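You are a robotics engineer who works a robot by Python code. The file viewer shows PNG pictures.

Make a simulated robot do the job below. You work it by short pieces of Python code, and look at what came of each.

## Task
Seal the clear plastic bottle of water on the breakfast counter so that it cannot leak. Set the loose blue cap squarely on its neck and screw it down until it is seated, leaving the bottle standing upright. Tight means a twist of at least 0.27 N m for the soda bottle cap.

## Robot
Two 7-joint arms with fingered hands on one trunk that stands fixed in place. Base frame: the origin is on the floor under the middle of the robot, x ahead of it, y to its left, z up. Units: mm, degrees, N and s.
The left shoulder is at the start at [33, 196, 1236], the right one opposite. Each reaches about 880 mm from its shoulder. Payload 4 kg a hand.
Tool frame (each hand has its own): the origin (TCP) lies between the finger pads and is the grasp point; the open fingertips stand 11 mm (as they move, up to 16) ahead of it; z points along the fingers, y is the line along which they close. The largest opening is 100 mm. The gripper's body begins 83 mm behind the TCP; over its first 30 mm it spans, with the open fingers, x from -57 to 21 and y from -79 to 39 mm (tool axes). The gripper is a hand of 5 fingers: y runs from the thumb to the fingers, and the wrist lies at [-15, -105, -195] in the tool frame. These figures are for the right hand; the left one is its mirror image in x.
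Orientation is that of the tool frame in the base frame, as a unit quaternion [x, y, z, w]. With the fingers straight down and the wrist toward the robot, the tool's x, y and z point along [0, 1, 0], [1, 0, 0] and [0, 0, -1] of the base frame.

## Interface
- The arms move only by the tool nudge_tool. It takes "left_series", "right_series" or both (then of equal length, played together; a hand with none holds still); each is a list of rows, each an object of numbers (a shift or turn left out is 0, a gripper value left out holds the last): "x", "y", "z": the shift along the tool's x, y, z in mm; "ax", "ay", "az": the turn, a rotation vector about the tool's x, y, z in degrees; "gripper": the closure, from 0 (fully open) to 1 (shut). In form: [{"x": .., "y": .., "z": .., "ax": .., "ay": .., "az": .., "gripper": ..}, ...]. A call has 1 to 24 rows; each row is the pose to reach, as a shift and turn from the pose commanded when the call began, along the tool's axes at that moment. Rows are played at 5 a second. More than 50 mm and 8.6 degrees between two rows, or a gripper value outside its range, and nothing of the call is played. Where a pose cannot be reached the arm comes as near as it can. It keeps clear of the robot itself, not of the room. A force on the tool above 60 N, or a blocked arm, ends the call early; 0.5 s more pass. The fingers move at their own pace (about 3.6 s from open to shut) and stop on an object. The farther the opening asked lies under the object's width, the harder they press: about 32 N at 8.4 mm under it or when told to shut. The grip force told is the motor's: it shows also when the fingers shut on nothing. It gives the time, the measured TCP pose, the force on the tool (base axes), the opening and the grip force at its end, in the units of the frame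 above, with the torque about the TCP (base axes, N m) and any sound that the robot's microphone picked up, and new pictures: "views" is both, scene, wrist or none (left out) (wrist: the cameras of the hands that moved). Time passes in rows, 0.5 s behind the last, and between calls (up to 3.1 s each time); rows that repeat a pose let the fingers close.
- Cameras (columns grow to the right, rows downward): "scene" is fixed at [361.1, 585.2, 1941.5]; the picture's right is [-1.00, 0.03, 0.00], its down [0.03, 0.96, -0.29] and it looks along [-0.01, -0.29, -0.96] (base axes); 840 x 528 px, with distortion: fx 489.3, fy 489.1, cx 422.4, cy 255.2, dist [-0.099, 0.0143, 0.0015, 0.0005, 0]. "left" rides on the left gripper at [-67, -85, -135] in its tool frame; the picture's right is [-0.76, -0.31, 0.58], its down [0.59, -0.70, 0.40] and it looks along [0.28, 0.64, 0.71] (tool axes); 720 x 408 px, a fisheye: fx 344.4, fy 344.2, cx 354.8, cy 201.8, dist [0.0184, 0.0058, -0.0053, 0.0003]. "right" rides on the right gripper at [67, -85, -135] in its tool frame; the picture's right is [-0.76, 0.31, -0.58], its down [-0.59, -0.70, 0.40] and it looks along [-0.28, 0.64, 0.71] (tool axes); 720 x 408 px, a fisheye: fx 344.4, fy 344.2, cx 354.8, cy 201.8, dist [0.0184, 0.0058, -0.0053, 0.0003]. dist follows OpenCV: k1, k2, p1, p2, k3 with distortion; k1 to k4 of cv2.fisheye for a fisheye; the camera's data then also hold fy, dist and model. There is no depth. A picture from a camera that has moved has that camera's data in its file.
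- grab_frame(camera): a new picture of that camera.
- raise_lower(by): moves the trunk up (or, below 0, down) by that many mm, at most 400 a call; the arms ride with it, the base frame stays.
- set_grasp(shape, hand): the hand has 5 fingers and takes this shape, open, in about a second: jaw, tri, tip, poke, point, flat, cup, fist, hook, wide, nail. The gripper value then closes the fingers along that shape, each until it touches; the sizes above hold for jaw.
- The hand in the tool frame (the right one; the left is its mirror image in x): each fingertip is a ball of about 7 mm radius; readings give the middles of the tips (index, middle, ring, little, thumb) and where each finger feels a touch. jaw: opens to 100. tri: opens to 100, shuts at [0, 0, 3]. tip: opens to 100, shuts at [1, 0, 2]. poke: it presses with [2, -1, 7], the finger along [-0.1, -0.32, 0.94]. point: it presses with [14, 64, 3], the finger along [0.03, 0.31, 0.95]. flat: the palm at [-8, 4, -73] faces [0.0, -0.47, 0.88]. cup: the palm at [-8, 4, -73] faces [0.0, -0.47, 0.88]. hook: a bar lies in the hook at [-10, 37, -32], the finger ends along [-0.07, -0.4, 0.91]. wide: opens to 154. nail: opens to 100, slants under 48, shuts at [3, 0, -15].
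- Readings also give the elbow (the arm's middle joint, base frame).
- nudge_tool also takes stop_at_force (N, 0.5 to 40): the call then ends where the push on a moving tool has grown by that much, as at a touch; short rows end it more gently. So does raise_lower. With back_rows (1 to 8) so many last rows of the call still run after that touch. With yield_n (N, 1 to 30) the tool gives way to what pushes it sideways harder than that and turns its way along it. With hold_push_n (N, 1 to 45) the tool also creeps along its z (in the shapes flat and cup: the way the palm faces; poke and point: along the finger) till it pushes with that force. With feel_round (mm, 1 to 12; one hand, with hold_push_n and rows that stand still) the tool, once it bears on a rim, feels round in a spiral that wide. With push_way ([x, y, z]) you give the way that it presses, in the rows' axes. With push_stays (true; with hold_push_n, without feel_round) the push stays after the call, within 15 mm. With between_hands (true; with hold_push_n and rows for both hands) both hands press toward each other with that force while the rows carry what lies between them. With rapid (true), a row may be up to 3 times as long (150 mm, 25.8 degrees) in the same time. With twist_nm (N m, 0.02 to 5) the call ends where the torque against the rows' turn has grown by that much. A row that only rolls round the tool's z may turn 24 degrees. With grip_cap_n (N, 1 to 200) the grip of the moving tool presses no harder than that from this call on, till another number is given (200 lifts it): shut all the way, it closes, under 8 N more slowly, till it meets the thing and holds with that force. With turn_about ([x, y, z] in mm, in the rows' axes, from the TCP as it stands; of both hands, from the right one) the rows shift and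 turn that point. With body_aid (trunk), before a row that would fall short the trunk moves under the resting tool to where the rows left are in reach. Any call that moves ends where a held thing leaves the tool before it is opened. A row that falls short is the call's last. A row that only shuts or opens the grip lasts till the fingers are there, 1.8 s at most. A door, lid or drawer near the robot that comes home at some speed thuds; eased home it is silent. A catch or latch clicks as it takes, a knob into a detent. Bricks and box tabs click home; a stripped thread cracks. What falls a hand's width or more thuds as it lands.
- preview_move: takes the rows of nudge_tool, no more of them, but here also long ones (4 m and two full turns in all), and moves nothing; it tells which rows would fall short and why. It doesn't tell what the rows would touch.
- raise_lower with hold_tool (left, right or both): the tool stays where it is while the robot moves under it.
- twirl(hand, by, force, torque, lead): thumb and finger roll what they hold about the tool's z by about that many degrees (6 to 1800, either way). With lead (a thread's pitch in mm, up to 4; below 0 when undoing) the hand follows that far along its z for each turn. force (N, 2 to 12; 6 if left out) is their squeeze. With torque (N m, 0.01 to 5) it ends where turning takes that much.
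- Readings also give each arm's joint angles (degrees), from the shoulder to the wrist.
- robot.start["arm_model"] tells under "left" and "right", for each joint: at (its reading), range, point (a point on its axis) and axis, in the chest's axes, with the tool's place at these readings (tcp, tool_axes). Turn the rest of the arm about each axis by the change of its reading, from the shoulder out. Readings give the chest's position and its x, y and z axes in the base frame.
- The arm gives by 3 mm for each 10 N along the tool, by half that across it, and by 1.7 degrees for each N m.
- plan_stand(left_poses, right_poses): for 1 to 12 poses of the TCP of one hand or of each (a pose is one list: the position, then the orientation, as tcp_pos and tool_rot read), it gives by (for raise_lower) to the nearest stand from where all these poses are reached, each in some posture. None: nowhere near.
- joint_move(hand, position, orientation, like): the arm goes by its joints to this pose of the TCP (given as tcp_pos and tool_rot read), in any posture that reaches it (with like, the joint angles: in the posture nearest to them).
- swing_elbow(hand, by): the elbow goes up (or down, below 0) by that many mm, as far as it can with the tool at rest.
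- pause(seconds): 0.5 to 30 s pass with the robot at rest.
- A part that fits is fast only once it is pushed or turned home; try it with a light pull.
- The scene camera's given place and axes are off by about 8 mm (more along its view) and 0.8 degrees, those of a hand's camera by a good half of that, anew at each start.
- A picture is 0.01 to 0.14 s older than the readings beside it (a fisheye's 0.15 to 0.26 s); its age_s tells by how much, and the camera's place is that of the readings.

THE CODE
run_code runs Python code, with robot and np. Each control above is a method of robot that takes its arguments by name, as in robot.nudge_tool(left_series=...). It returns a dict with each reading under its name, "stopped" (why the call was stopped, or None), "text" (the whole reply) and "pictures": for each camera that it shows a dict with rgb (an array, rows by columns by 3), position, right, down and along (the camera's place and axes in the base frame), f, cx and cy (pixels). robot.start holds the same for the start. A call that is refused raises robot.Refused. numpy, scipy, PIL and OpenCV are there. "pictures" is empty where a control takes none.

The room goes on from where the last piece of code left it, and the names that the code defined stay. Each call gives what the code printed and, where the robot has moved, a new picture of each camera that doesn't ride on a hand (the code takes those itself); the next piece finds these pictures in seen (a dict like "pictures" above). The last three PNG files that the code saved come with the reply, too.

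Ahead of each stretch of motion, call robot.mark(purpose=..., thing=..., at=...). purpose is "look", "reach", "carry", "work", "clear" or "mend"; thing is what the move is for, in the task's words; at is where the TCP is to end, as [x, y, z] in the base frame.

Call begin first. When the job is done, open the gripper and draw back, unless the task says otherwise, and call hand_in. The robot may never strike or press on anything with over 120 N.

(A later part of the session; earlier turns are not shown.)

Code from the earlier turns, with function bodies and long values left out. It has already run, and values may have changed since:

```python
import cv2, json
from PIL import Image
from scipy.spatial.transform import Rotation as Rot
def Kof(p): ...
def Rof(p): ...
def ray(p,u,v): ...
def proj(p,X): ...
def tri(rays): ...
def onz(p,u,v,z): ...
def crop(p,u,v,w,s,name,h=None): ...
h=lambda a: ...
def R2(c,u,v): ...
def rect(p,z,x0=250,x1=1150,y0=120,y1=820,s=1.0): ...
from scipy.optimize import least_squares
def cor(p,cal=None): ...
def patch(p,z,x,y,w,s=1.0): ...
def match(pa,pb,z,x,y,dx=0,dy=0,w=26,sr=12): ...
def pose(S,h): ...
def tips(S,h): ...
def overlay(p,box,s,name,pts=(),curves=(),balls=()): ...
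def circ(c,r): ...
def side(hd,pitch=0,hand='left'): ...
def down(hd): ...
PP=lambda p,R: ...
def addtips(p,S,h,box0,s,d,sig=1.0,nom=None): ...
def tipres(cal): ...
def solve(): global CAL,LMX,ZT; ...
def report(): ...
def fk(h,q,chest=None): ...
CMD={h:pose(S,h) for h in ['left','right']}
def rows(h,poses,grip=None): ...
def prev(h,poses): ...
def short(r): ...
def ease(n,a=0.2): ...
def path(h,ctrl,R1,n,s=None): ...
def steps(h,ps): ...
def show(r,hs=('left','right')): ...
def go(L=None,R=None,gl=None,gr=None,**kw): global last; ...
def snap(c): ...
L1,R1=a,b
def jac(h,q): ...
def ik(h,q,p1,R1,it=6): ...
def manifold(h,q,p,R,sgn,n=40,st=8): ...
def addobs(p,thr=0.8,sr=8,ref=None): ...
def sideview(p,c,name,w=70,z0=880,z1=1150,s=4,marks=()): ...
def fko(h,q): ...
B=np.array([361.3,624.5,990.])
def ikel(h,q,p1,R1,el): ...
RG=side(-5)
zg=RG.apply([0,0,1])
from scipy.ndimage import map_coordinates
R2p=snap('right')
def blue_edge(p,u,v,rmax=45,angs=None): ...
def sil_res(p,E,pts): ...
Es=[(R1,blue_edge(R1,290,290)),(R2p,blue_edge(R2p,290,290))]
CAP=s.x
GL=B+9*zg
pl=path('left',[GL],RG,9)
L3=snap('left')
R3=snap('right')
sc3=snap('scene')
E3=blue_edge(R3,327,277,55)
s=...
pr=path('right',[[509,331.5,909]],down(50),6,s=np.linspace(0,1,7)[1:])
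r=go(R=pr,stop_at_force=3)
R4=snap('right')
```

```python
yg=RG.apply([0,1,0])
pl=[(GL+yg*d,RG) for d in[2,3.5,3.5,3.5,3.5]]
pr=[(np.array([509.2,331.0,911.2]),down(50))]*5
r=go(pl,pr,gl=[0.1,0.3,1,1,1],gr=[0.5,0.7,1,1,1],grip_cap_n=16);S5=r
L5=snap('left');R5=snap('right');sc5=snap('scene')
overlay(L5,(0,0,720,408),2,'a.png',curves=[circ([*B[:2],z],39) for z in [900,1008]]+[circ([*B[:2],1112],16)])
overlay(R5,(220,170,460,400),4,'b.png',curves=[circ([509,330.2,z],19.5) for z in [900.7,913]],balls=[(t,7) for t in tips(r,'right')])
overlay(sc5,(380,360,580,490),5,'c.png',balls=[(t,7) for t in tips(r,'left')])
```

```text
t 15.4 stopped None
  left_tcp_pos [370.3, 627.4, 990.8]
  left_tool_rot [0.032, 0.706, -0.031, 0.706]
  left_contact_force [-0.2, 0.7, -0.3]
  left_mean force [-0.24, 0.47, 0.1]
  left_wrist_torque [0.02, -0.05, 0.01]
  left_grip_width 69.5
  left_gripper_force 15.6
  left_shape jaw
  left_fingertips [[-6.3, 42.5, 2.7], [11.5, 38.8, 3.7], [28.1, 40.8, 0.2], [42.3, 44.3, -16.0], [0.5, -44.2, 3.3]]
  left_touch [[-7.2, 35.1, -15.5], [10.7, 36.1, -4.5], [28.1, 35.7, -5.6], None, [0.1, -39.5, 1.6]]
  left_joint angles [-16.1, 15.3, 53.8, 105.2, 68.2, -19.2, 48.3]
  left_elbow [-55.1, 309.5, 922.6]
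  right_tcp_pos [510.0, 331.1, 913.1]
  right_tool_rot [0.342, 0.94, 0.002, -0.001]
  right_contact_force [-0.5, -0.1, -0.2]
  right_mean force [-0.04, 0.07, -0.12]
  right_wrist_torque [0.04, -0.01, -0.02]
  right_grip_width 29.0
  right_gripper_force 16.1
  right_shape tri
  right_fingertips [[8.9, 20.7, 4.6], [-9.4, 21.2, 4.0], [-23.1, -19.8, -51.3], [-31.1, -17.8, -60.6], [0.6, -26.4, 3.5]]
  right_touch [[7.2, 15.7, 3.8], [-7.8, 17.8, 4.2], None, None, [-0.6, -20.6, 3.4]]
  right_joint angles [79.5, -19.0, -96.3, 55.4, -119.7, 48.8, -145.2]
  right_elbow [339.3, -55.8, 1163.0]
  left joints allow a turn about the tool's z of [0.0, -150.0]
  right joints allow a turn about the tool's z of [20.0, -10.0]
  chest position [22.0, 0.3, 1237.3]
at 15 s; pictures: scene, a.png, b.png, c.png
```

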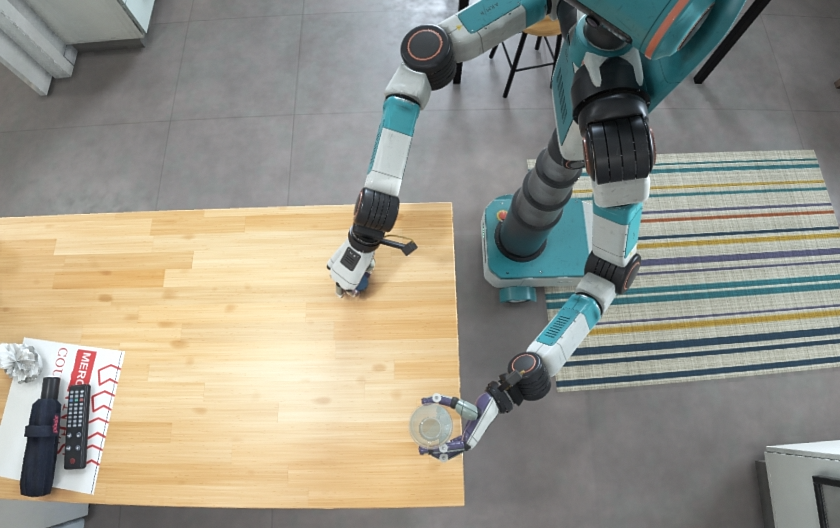

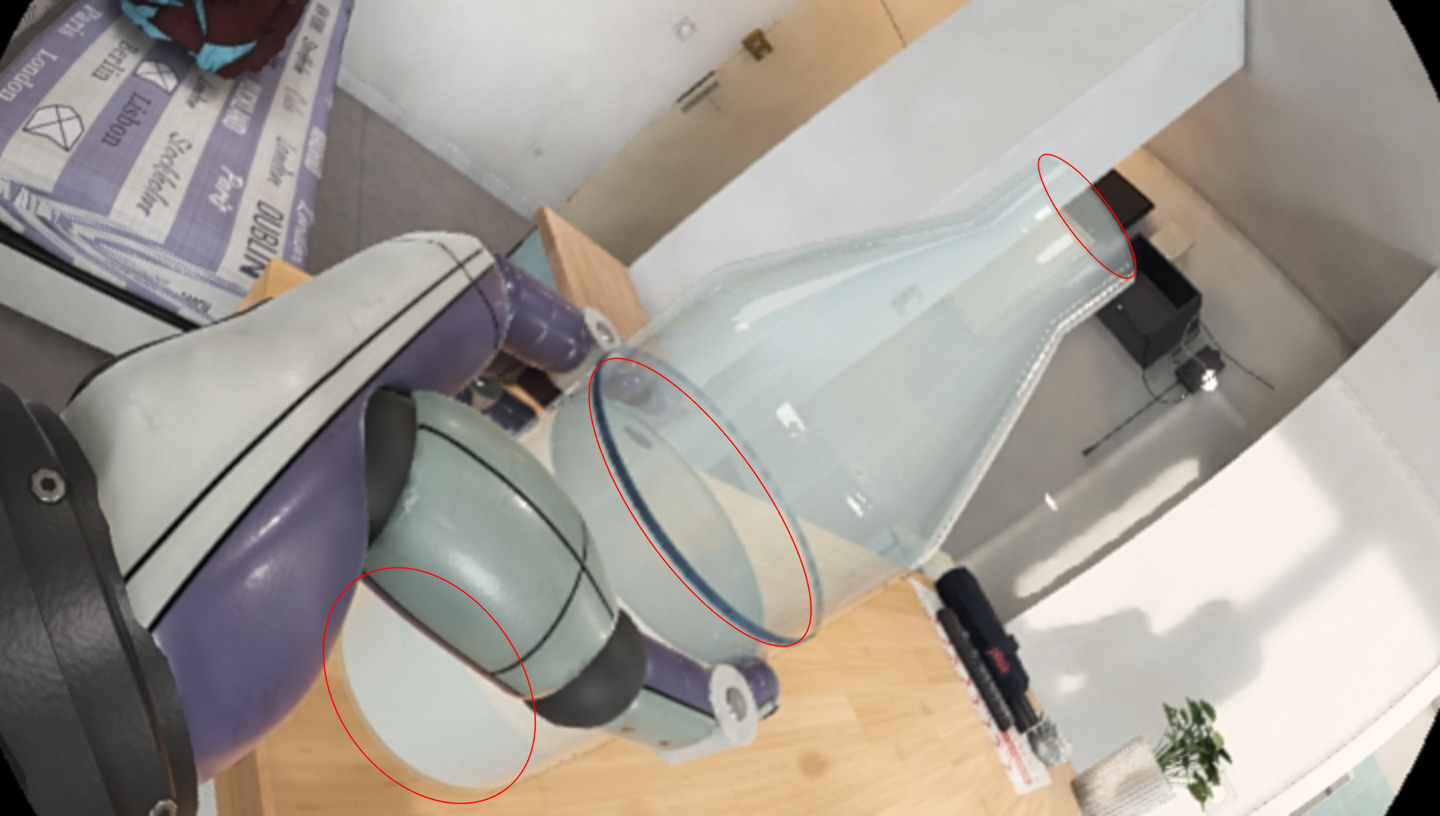

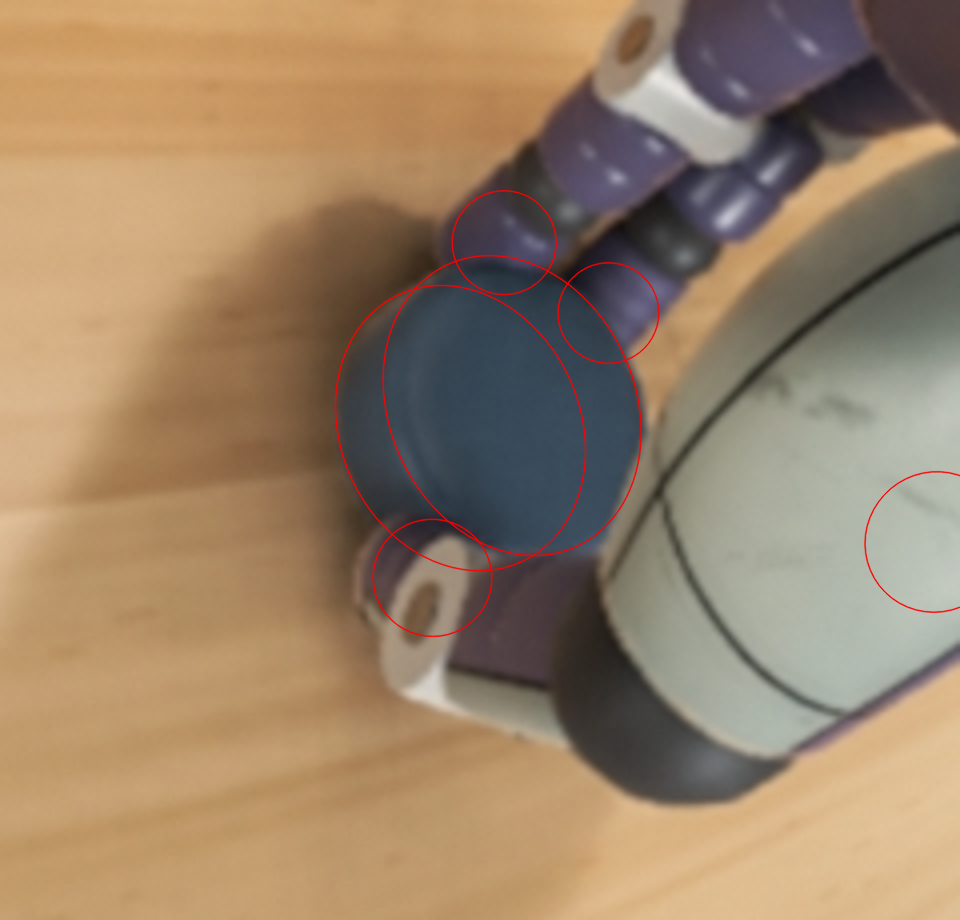

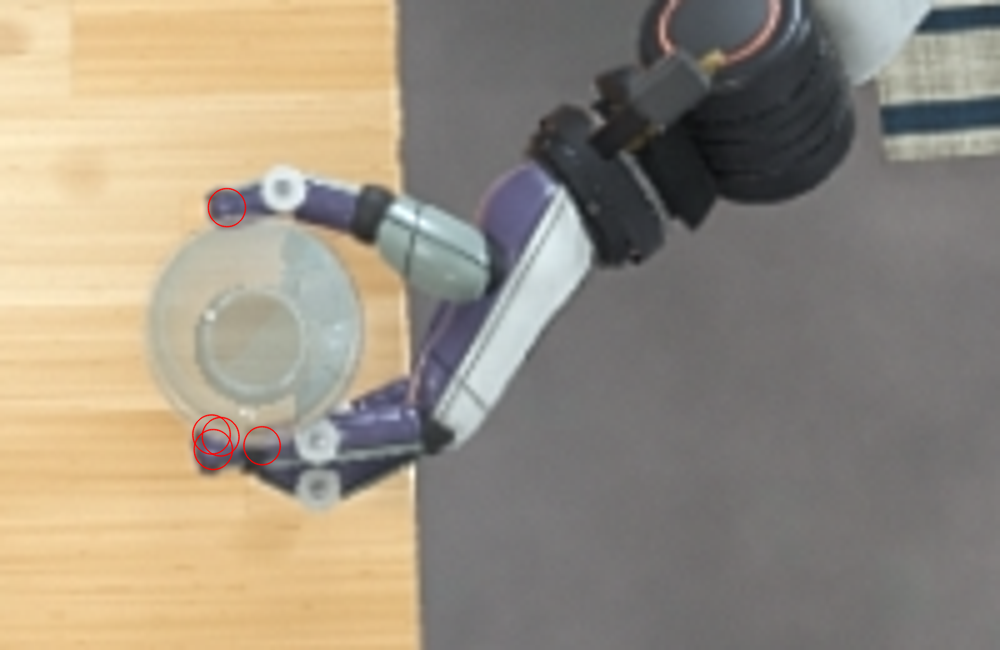

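```python
W=np.array([372,214,990.])
bt=RG.inv().apply(B-CMD['left'][0]);print('bottle in tool',bt)
RW=side(-60);GW=W-RW.apply(bt)
print(short(prev('left',[(CMD['left'][0]+[0,0,25],RG),(GW+[0,0,25],RW),(GW,RW)])))
print(short(prev('right',[([500,320,1000],down(52)),([372,214,1160],down(80))]+[([372,214,1112],down(a)) for a in[80,85,40,0,-30,-40,-45]])))
robot.mark(purpose='carry',thing='bottle (left hand) and blue cap (right hand), to where both hands reach',at=[float(v) for v in GW])
GL0=CMD['left'][0].copy()
pl=path('left',[GL0+[0,0,22]],RG,6)
pr=path('right',[[509,331,950],[500,320,985]],down(52),6)
r=go(pl,pr);S6=r
L6=snap('left');R6=snap('right')
overlay(L6,(0,0,720,408),2,'a.png',curves=[circ([*B[:2],z+22],39) for z in [900,1008]]+[circ([*B[:2],1112+22],16)])
def tcirc(S,h,c,rad):
    p,R=pose(S,h);return p+R.apply(circ(c,rad))
overlay(R6,(220,170,460,400),4,'b.png',curves=[tcirc(r,'right',[0,-1.3,z],19.3) for z in [0,12.4]])
```

```text
bottle in tool [ 0.  -3.5 -9. ]
every row is in reach
every row is in reach
t 17.1 stopped None
  left_tcp_pos [370.7, 627.8, 1012.7]
  left_tool_rot [0.03, 0.707, -0.03, 0.706]
  left_contact_force [0.0, 0.9, -3.9]
  left_wrist_torque [0.01, -0.07, 0.0]
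  left_grip_width 68.3
  left_gripper_force 15.5
  left_shape jaw
  left_fingertips [[-6.3, 42.5, 2.7], [11.5, 38.8, 3.7], [28.1, 40.8, 0.2], [42.8, 46.5, -17.4], [1.6, -44.5, 2.6]]
  left_touch [[-7.1, 34.1, -15.3], [10.4, 35.9, -4.4], [27.6, 36.9, -6.0], None, [1.1, -40.6, 2.0]]
  left_joint angles [-13.2, 14.2, 56.8, 108.4, 61.2, -24.7, 53.9]
  left_elbow [-40.5, 306.9, 919.4]
  right_tcp_pos [499.5, 320.7, 986.8]
  right_tool_rot [0.327, 0.945, 0.002, -0.001]
  right_contact_force [-0.1, 0.3, 0.6]
  right_wrist_torque [0.02, -0.03, 0.02]
  right_grip_width 28.6
  right_gripper_force 15.8
  right_shape tri
  right_fingertips [[8.9, 20.7, 4.6], [-9.4, 21.2, 4.0], [-22.8, -20.3, -54.8], [-32.1, -16.5, -63.1], [0.6, -26.4, 3.5]]
  right_touch [[6.2, 16.1, 3.5], [-6.2, 16.5, 4.0], None, None, [0.0, -21.6, 3.3]]
  right_joint angles [86.9, -14.6, -92.4, 65.8, -115.7, 55.0, -143.9]
  right_elbow [357.8, -80.4, 1203.9]
  left joints allow a turn about the tool's z of [10.0, -150.0]
  right joints allow a turn about the tool's z of [30.0, -10.0]
  chest position [22.4, 0.5, 1237.3]
at 17 s; pictures: scene, a.png, b.png
```

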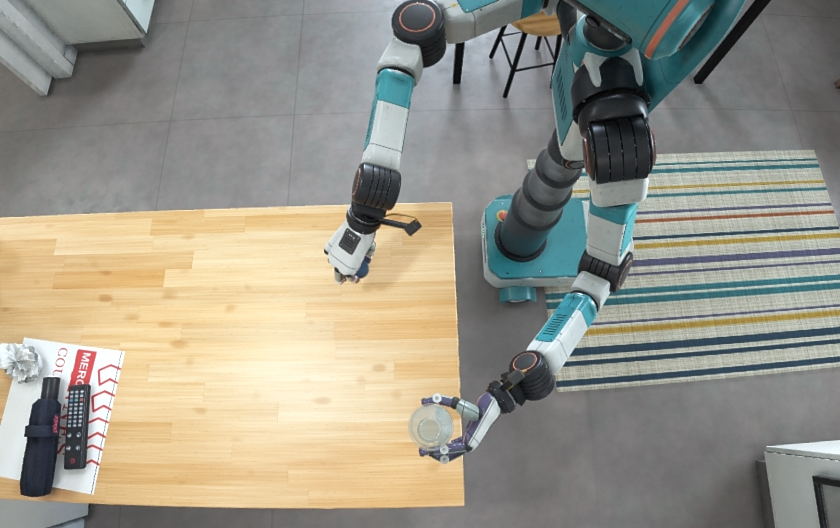

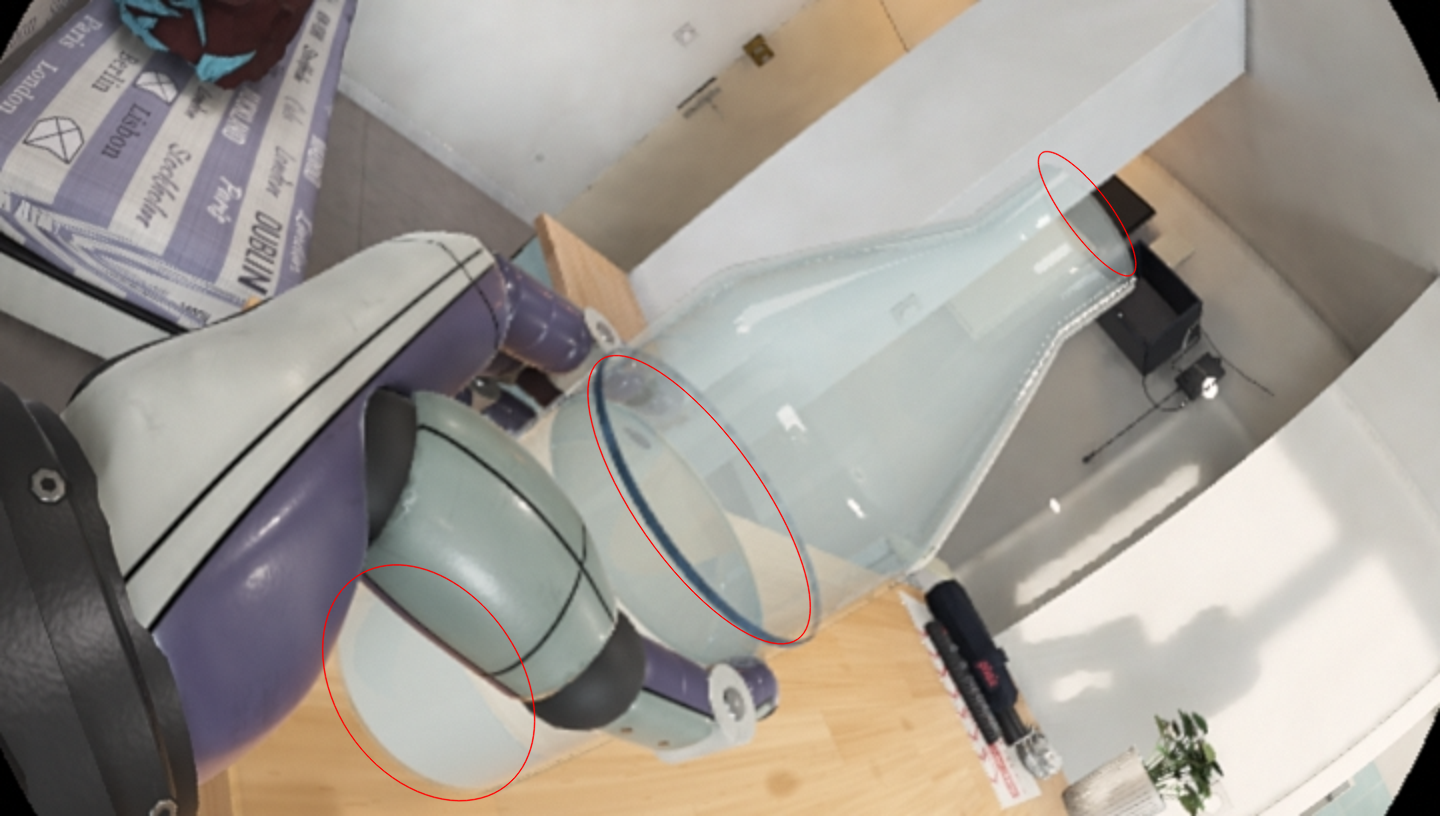

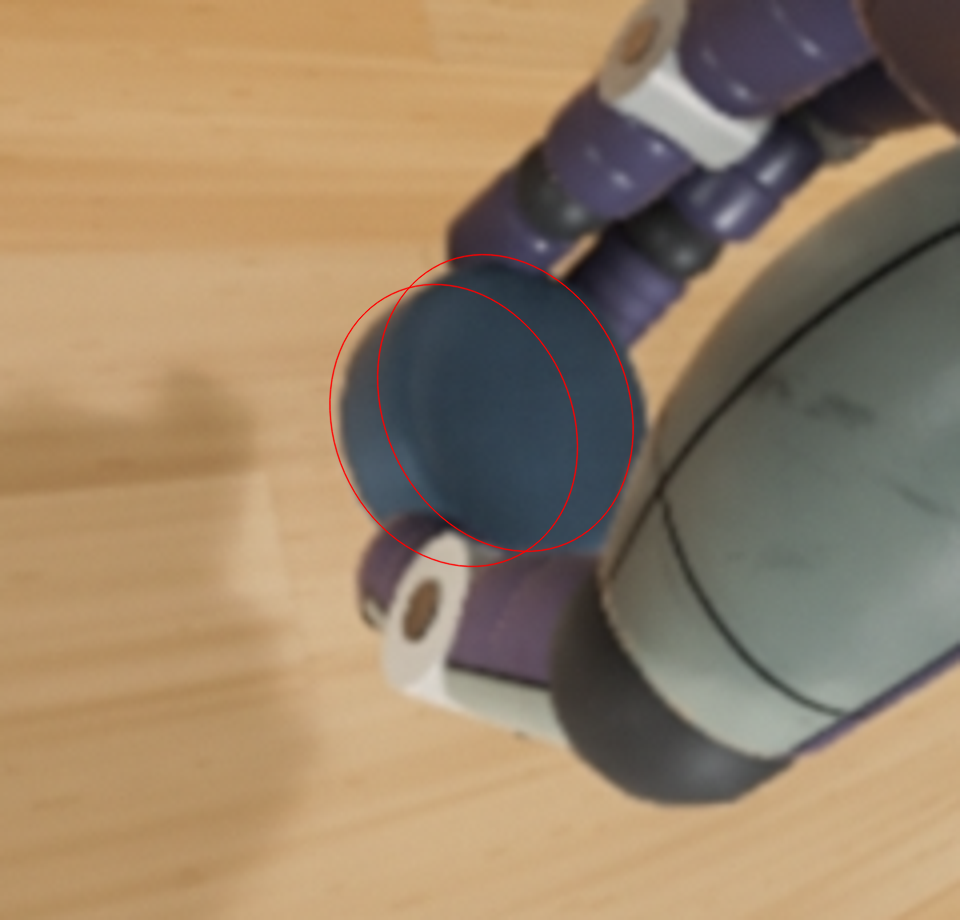

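```python
p0=CMD['left'][0]
pl=path('left',[p0+[5,-140,5],GW+[0,60,35],GW+[0,0,5]],RW,20)
pr=path('right',[[480,290,1150],[410,235,1200],[372,214,1148]],down(80),20)
print(steps('left',pl),steps('right',pr),short(prev('left',pl)),short(prev('right',pr)))
print([ (round(np.linalg.norm((a[0]-b[0])[:2])),round(b[0][2]-13-(a[0][2]+123))) for a,b in zip(pl,pr)])
r=go(pl,pr);S7=r
if not r['stopped']:
    r=go(L=path('left',[GW+[0,0,-3]],RW,4,s=[.25,.5,.75,1]),stop_at_force=5);S7=r
L7=snap('left');R7=snap('right');sc7=snap('scene')
overlay(L7,(0,0,720,408),2,'a.png',curves=[circ([*W[:2],z],39) for z in [900,1008]]+[circ([*W[:2],1112],16)])
overlay(R7,(180,170,460,408),4,'b.png',curves=[circ([*W[:2],1112],16)])
```

```text
(np.float64(29.684786294425997), np.float64(3.273809523809533)) (np.float64(25.502217580961208), np.float64(1.6666666666666687)) every row is in reach every row is in reach
[(329, -157), (319, -144), (304, -125), (282, -101), (259, -80), (236, -61), (212, -43), (188, -29), (164, -16), (140, -5), (117, 4), (95, 11), (75, 17), (55, 20), (37, 22), (21, 22), (7, 21), (3, 19), (7, 18), (10, 17)]
t 22.0 stopped None
  left_tcp_pos [378.2, 208.1, 995.3]
  left_tool_rot [0.351, 0.613, -0.353, 0.614]
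  left_contact_force [0.4, 0.2, -4.2]
  left_wrist_torque [-0.03, 0.01, 0.01]
  left_grip_width 68.8
  left_gripper_force 16.1
  left_shape jaw
  left_fingertips [[-4.4, 45.4, 3.1], [11.5, 38.8, 3.7], [28.1, 40.8, 0.2], [42.8, 48.1, -18.3], [0.2, -44.7, 2.7]]
  left_touch [[-7.1, 34.3, -16.1], [11.3, 35.5, -4.3], [28.2, 35.5, -5.8], None, [0.0, -39.0, 1.6]]
  left_joint angles [-33.4, 17.6, 17.4, 132.7, 93.7, -24.7, 22.9]
  left_elbow [-131.1, 311.4, 953.7]
  right_tcp_pos [372.0, 212.7, 1148.7]
  right_tool_rot [0.088, 0.996, 0.002, 0.001]
  right_contact_force [0.6, 0.2, -0.3]
  right_wrist_torque [0.01, -0.02, -0.01]
  right_grip_width 29.4
  right_gripper_force 16.5
  right_shape tri
  right_fingertips [[10.3, 19.3, 3.6], [-8.6, 20.3, 4.3], [-22.6, -18.8, -55.2], [-32.1, -16.5, -63.1], [0.6, -26.4, 3.5]]
  right_touch [[6.9, 14.6, 4.2], [-8.0, 16.0, 3.7], None, None, [0.7, -21.6, 3.0]]
  right_joint angles [105.6, 7.5, -84.4, 103.4, -88.1, 58.7, -159.9]
  right_elbow [367.8, -211.9, 1315.9]
  left joints allow a turn about the tool's z of [0.0, 0.0]
  right joints allow a turn about the tool's z of [120.0, 0.0]
  chest position [22.2, 0.1, 1237.1]
t 23.4 stopped stopped in row 4 (left hand): the force on the tool changed by as much as was asked; the commanded pose now lies on the row's line, as far along as the tool got
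  left_tcp_pos [378.3, 208.9, 990.2]
  left_tool_rot [0.352, 0.613, -0.352, 0.614]
  left_contact_force [0.6, -0.1, -2.9]
  left_wrist_torque [0.01, -0.05, 0.03]
  left_grip_width 67.9
  left_gripper_force 16.5
  left_shape jaw
  left_fingertips [[-6.1, 43.8, 4.0], [11.5, 38.8, 3.7], [28.2, 41.5, 1.0], [42.7, 47.2, -18.0], [0.2, -44.7, 2.7]]
  left_touch [[-7.3, 33.6, -15.4], [10.7, 36.2, -4.2], [28.5, 36.8, -5.6], None, [0.1, -39.5, 2.5]]
  left_joint angles [-33.5, 17.0, 17.6, 132.0, 95.3, -25.3, 20.7]
  left_elbow [-137.0, 303.8, 954.4]
  right_tcp_pos [371.6, 212.6, 1148.8]
  right_tool_rot [0.088, 0.996, 0.002, 0.001]
  right_contact_force [0.0, -0.8, 0.0]
  right_wrist_torque [-0.01, 0.0, 0.02]
  right_grip_width 29.4
  right_gripper_force 16.0
  right_shape tri
  right_fingertips [[10.3, 19.3, 3.6], [-8.6, 20.3, 4.3], [-22.6, -18.8, -55.2], [-32.1, -16.5, -63.1], [0.6, -26.4, 3.5]]
  right_touch [[6.7, 15.2, 4.6], [-7.0, 15.3, 3.8], None, None, [0.4, -21.3, 3.1]]
  right_joint angles [105.6, 7.5, -84.4, 103.4, -88.1, 58.7, -159.9]
  right_elbow [367.0, -210.5, 1317.1]
  left joints allow a turn about the tool's z of [0.0, 0.0]
  chest position [21.8, -0.1, 1237.0]
  stopped in row 4 (left hand) the force on the tool changed by as much as was asked; the commanded pose now lies on the row's line, as far along as the tool got
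at 23 s; pictures: scene, a.png, b.png
```

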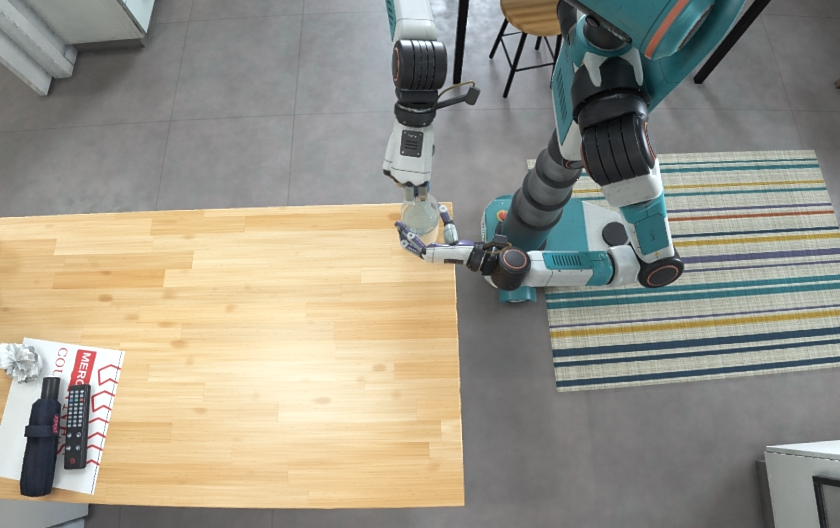

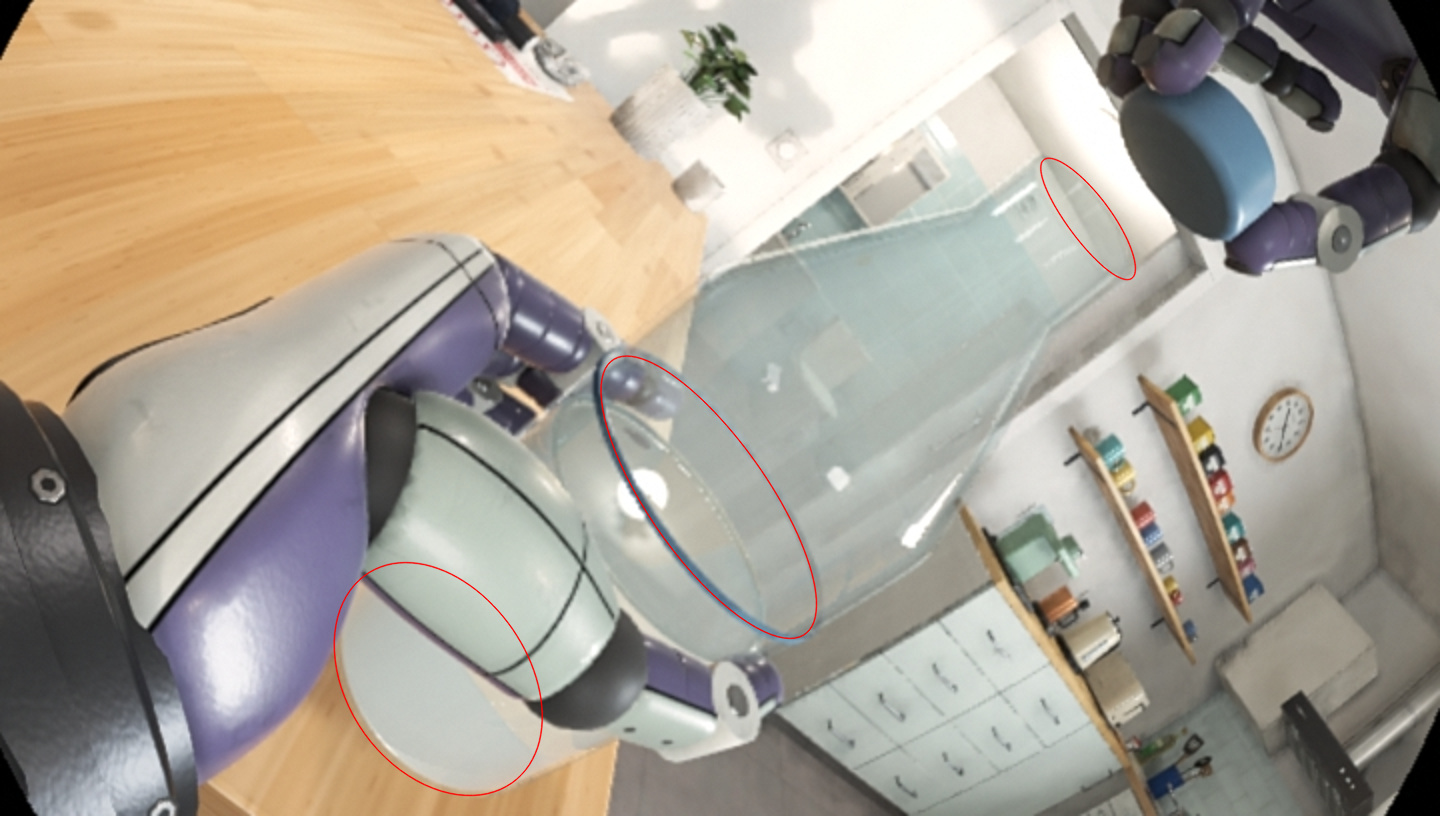

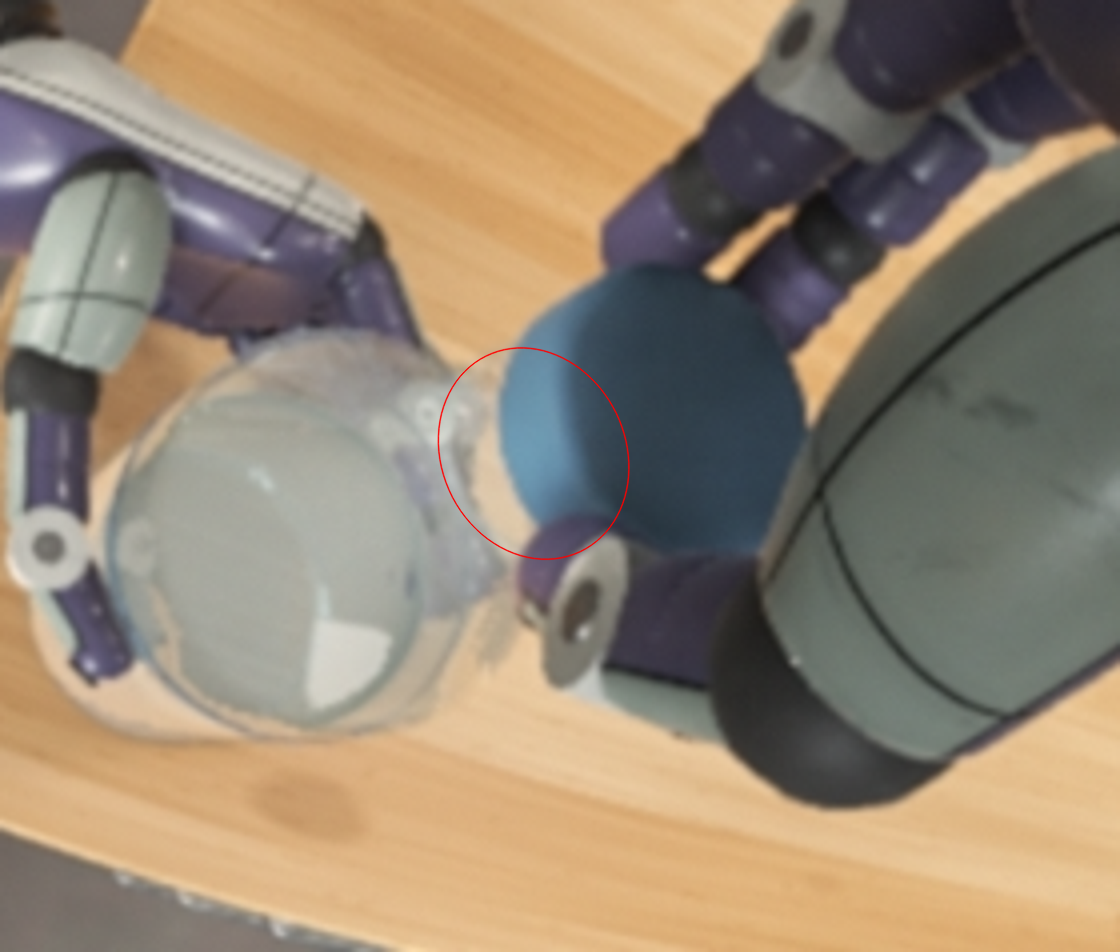

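```python
def avg(c,n=5):
    ps=[snap(c) for _ in range(n)];p=dict(ps[0]);p['rgb']=np.mean([q['rgb'] for q in ps],0).round().astype(np.uint8);return p
def enh(p,cl=3):
    q=dict(p);lab=cv2.cvtColor(p['rgb'],cv2.COLOR_RGB2LAB);lab[...,0]=cv2.createCLAHE(cl,(12,8)).apply(lab[...,0]);q['rgb']=cv2.cvtColor(lab,cv2.COLOR_LAB2RGB);return q
L7=avg('left');R7=avg('right');sc7=avg('scene')
a=sideview(enh(L7),W,None,w=50,z0=1030,z1=1170,s=7,marks=(-39,-19.5,-16,0,16,19.5,39))
b=sideview(enh(R7),W,None,w=50,z0=1030,z1=1170,s=7,marks=(-39,-19.5,-16,0,16,19.5,39))
Image.fromarray(np.hstack([a,b])).save('a.png')
overlay(enh(R7),(260,230,390,340),8,'b.png')
overlay(sc7,(385,160,465,260),10,'c.png')
```

```text
right of view is [-0.42 -0.91  0.  ]
right of view is [ 0.68 -0.74  0.  ]
at 23 s; pictures: a.png, b.png, c.png
```

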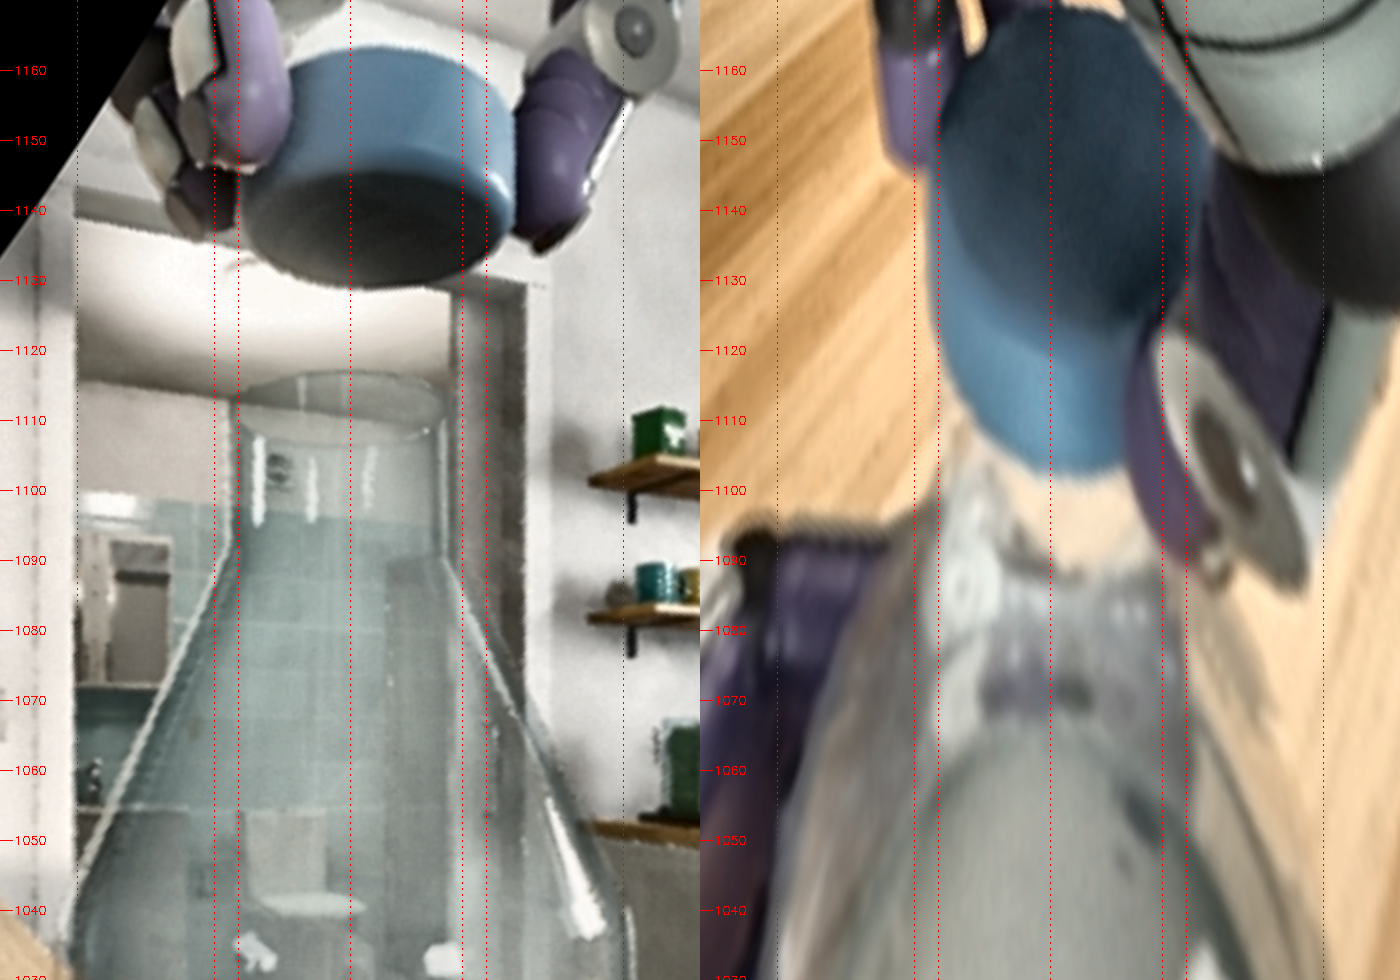

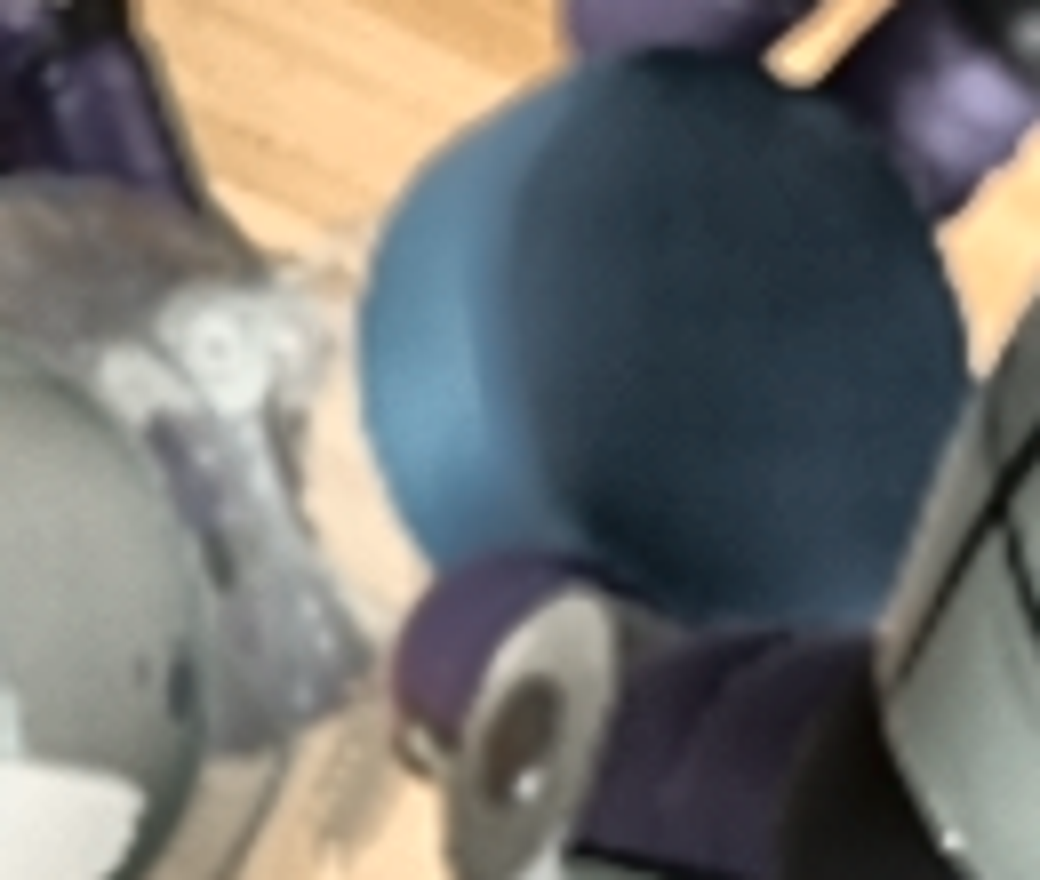

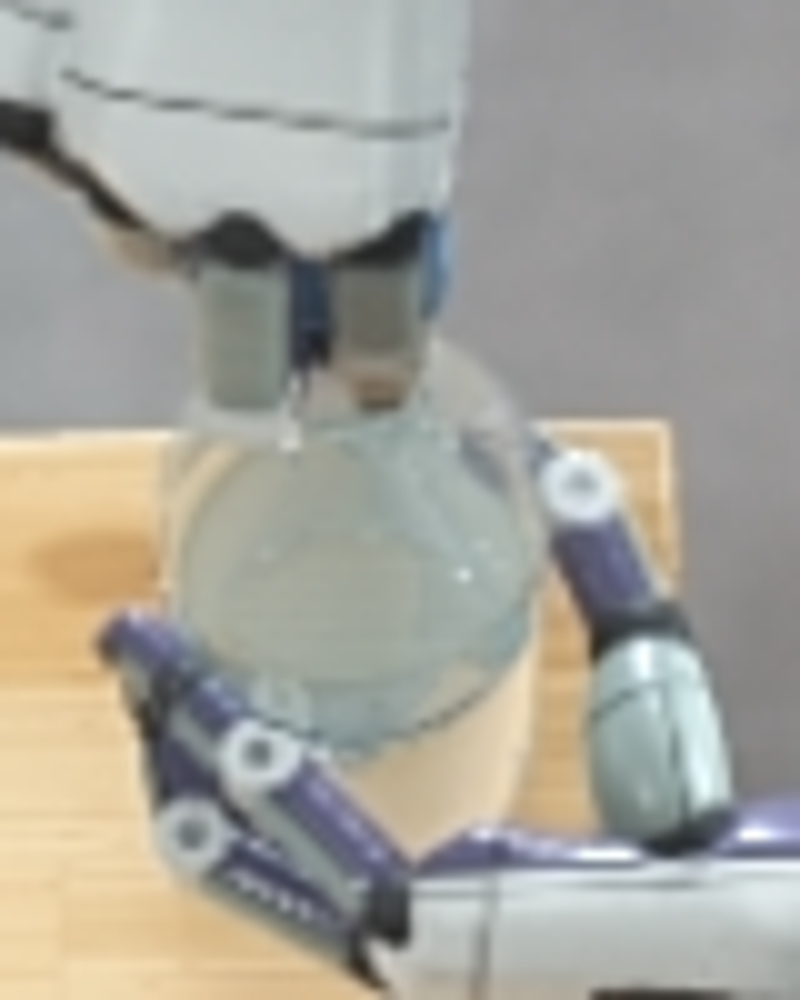

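```python
def sv2uv(p,c,x,y,w=50,z1=1170,s=7):
    q=cor(p);d=np.array([c[0],c[1],0.])-q['position']*[1,1,0];d/=np.linalg.norm(d);e=np.array([d[1],-d[0],0])
    return proj(q,np.array([c[0],c[1],z1-y/s])+(x/s-w)*e)[0]
def grad_edge(p,u,v,angs,r0,r1):
    g=cv2.GaussianBlur(p['rgb'].astype(np.float32),(0,0),.6);out=[]
    for a in np.radians(angs):
        rr=np.arange(r0,r1,.1);pr_=np.stack([map_coordinates(g[...,k],[v+rr*np.sin(a),u+rr*np.cos(a)],order=3) for k in range(3)],1)
        i=np.linalg.norm(pr_[:-10]-pr_[10:],axis=1).argmax()+5;out.append((u+rr[i]*np.cos(a),v+rr[i]*np.sin(a)))
    return np.array(out)
EL=grad_edge(L7,598,79,list(range(-55,25,6))+list(range(75,228,6)),25,52)
ER=grad_edge(R7,343,274,list(range(142,250,6))+[-64,-18,-12,-6,0],30,45)
def capm(v):
    R=Rot.from_rotvec(np.radians([v[5],v[6],0]));b=1.5
    return R.apply(np.r_[circ([0,0,0],v[3]-b),circ([0,0,b*.3],v[3]-b*.3),circ([0,0,b],v[3]),circ([0,0,v[4]-b],v[3]),circ([0,0,v[4]-b*.3],v[3]-b*.3),circ([0,0,v[4]],v[3]-b)])+v[:3]
def lsq(f,x0,st=.05):
    x0=np.array(x0,float)
    J=lambda x:np.stack([(f(x+st*e)-f(x-st*e))/(2*st) for e in np.eye(len(x))],1)
    return least_squares(f,x0,jac=J,loss='soft_l1',f_scale=.5)
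for wt in[10,0.1]:
    s=lsq(lambda v:np.r_[sil_res(L7,EL,capm(v)),sil_res(R7,ER,capm(v)),v[5:]*wt],[372,210,1137,19.5,14,0,0]);print(s.x,np.std(s.fun))
CF=s.x
C=capm(CF).reshape(6,-1,3)
overlay(L7,(500,20,660,170),6,'a.png',curves=[C[1],C[4]])
Wb=[372.3,215.6]
overlay(enh(R7),(180,230,350,370),7,'b.png',curves=[circ([*Wb,1008],39.7),circ([*Wb,1040],39),circ([*Wb,1112],15.8),circ([*Wb,1112],14)])
overlay(enh(R7),(180,230,350,370),7,'c.png')
```

```text
[ 372.08  210.29 1137.15   19.34   15.48    0.01    0.  ] 3.0897433880424843
[ 372.06  210.45 1137.75   19.61   14.49    1.95    1.09] 3.0250829155044365
at 23 s; pictures: a.png, b.png, c.png
```

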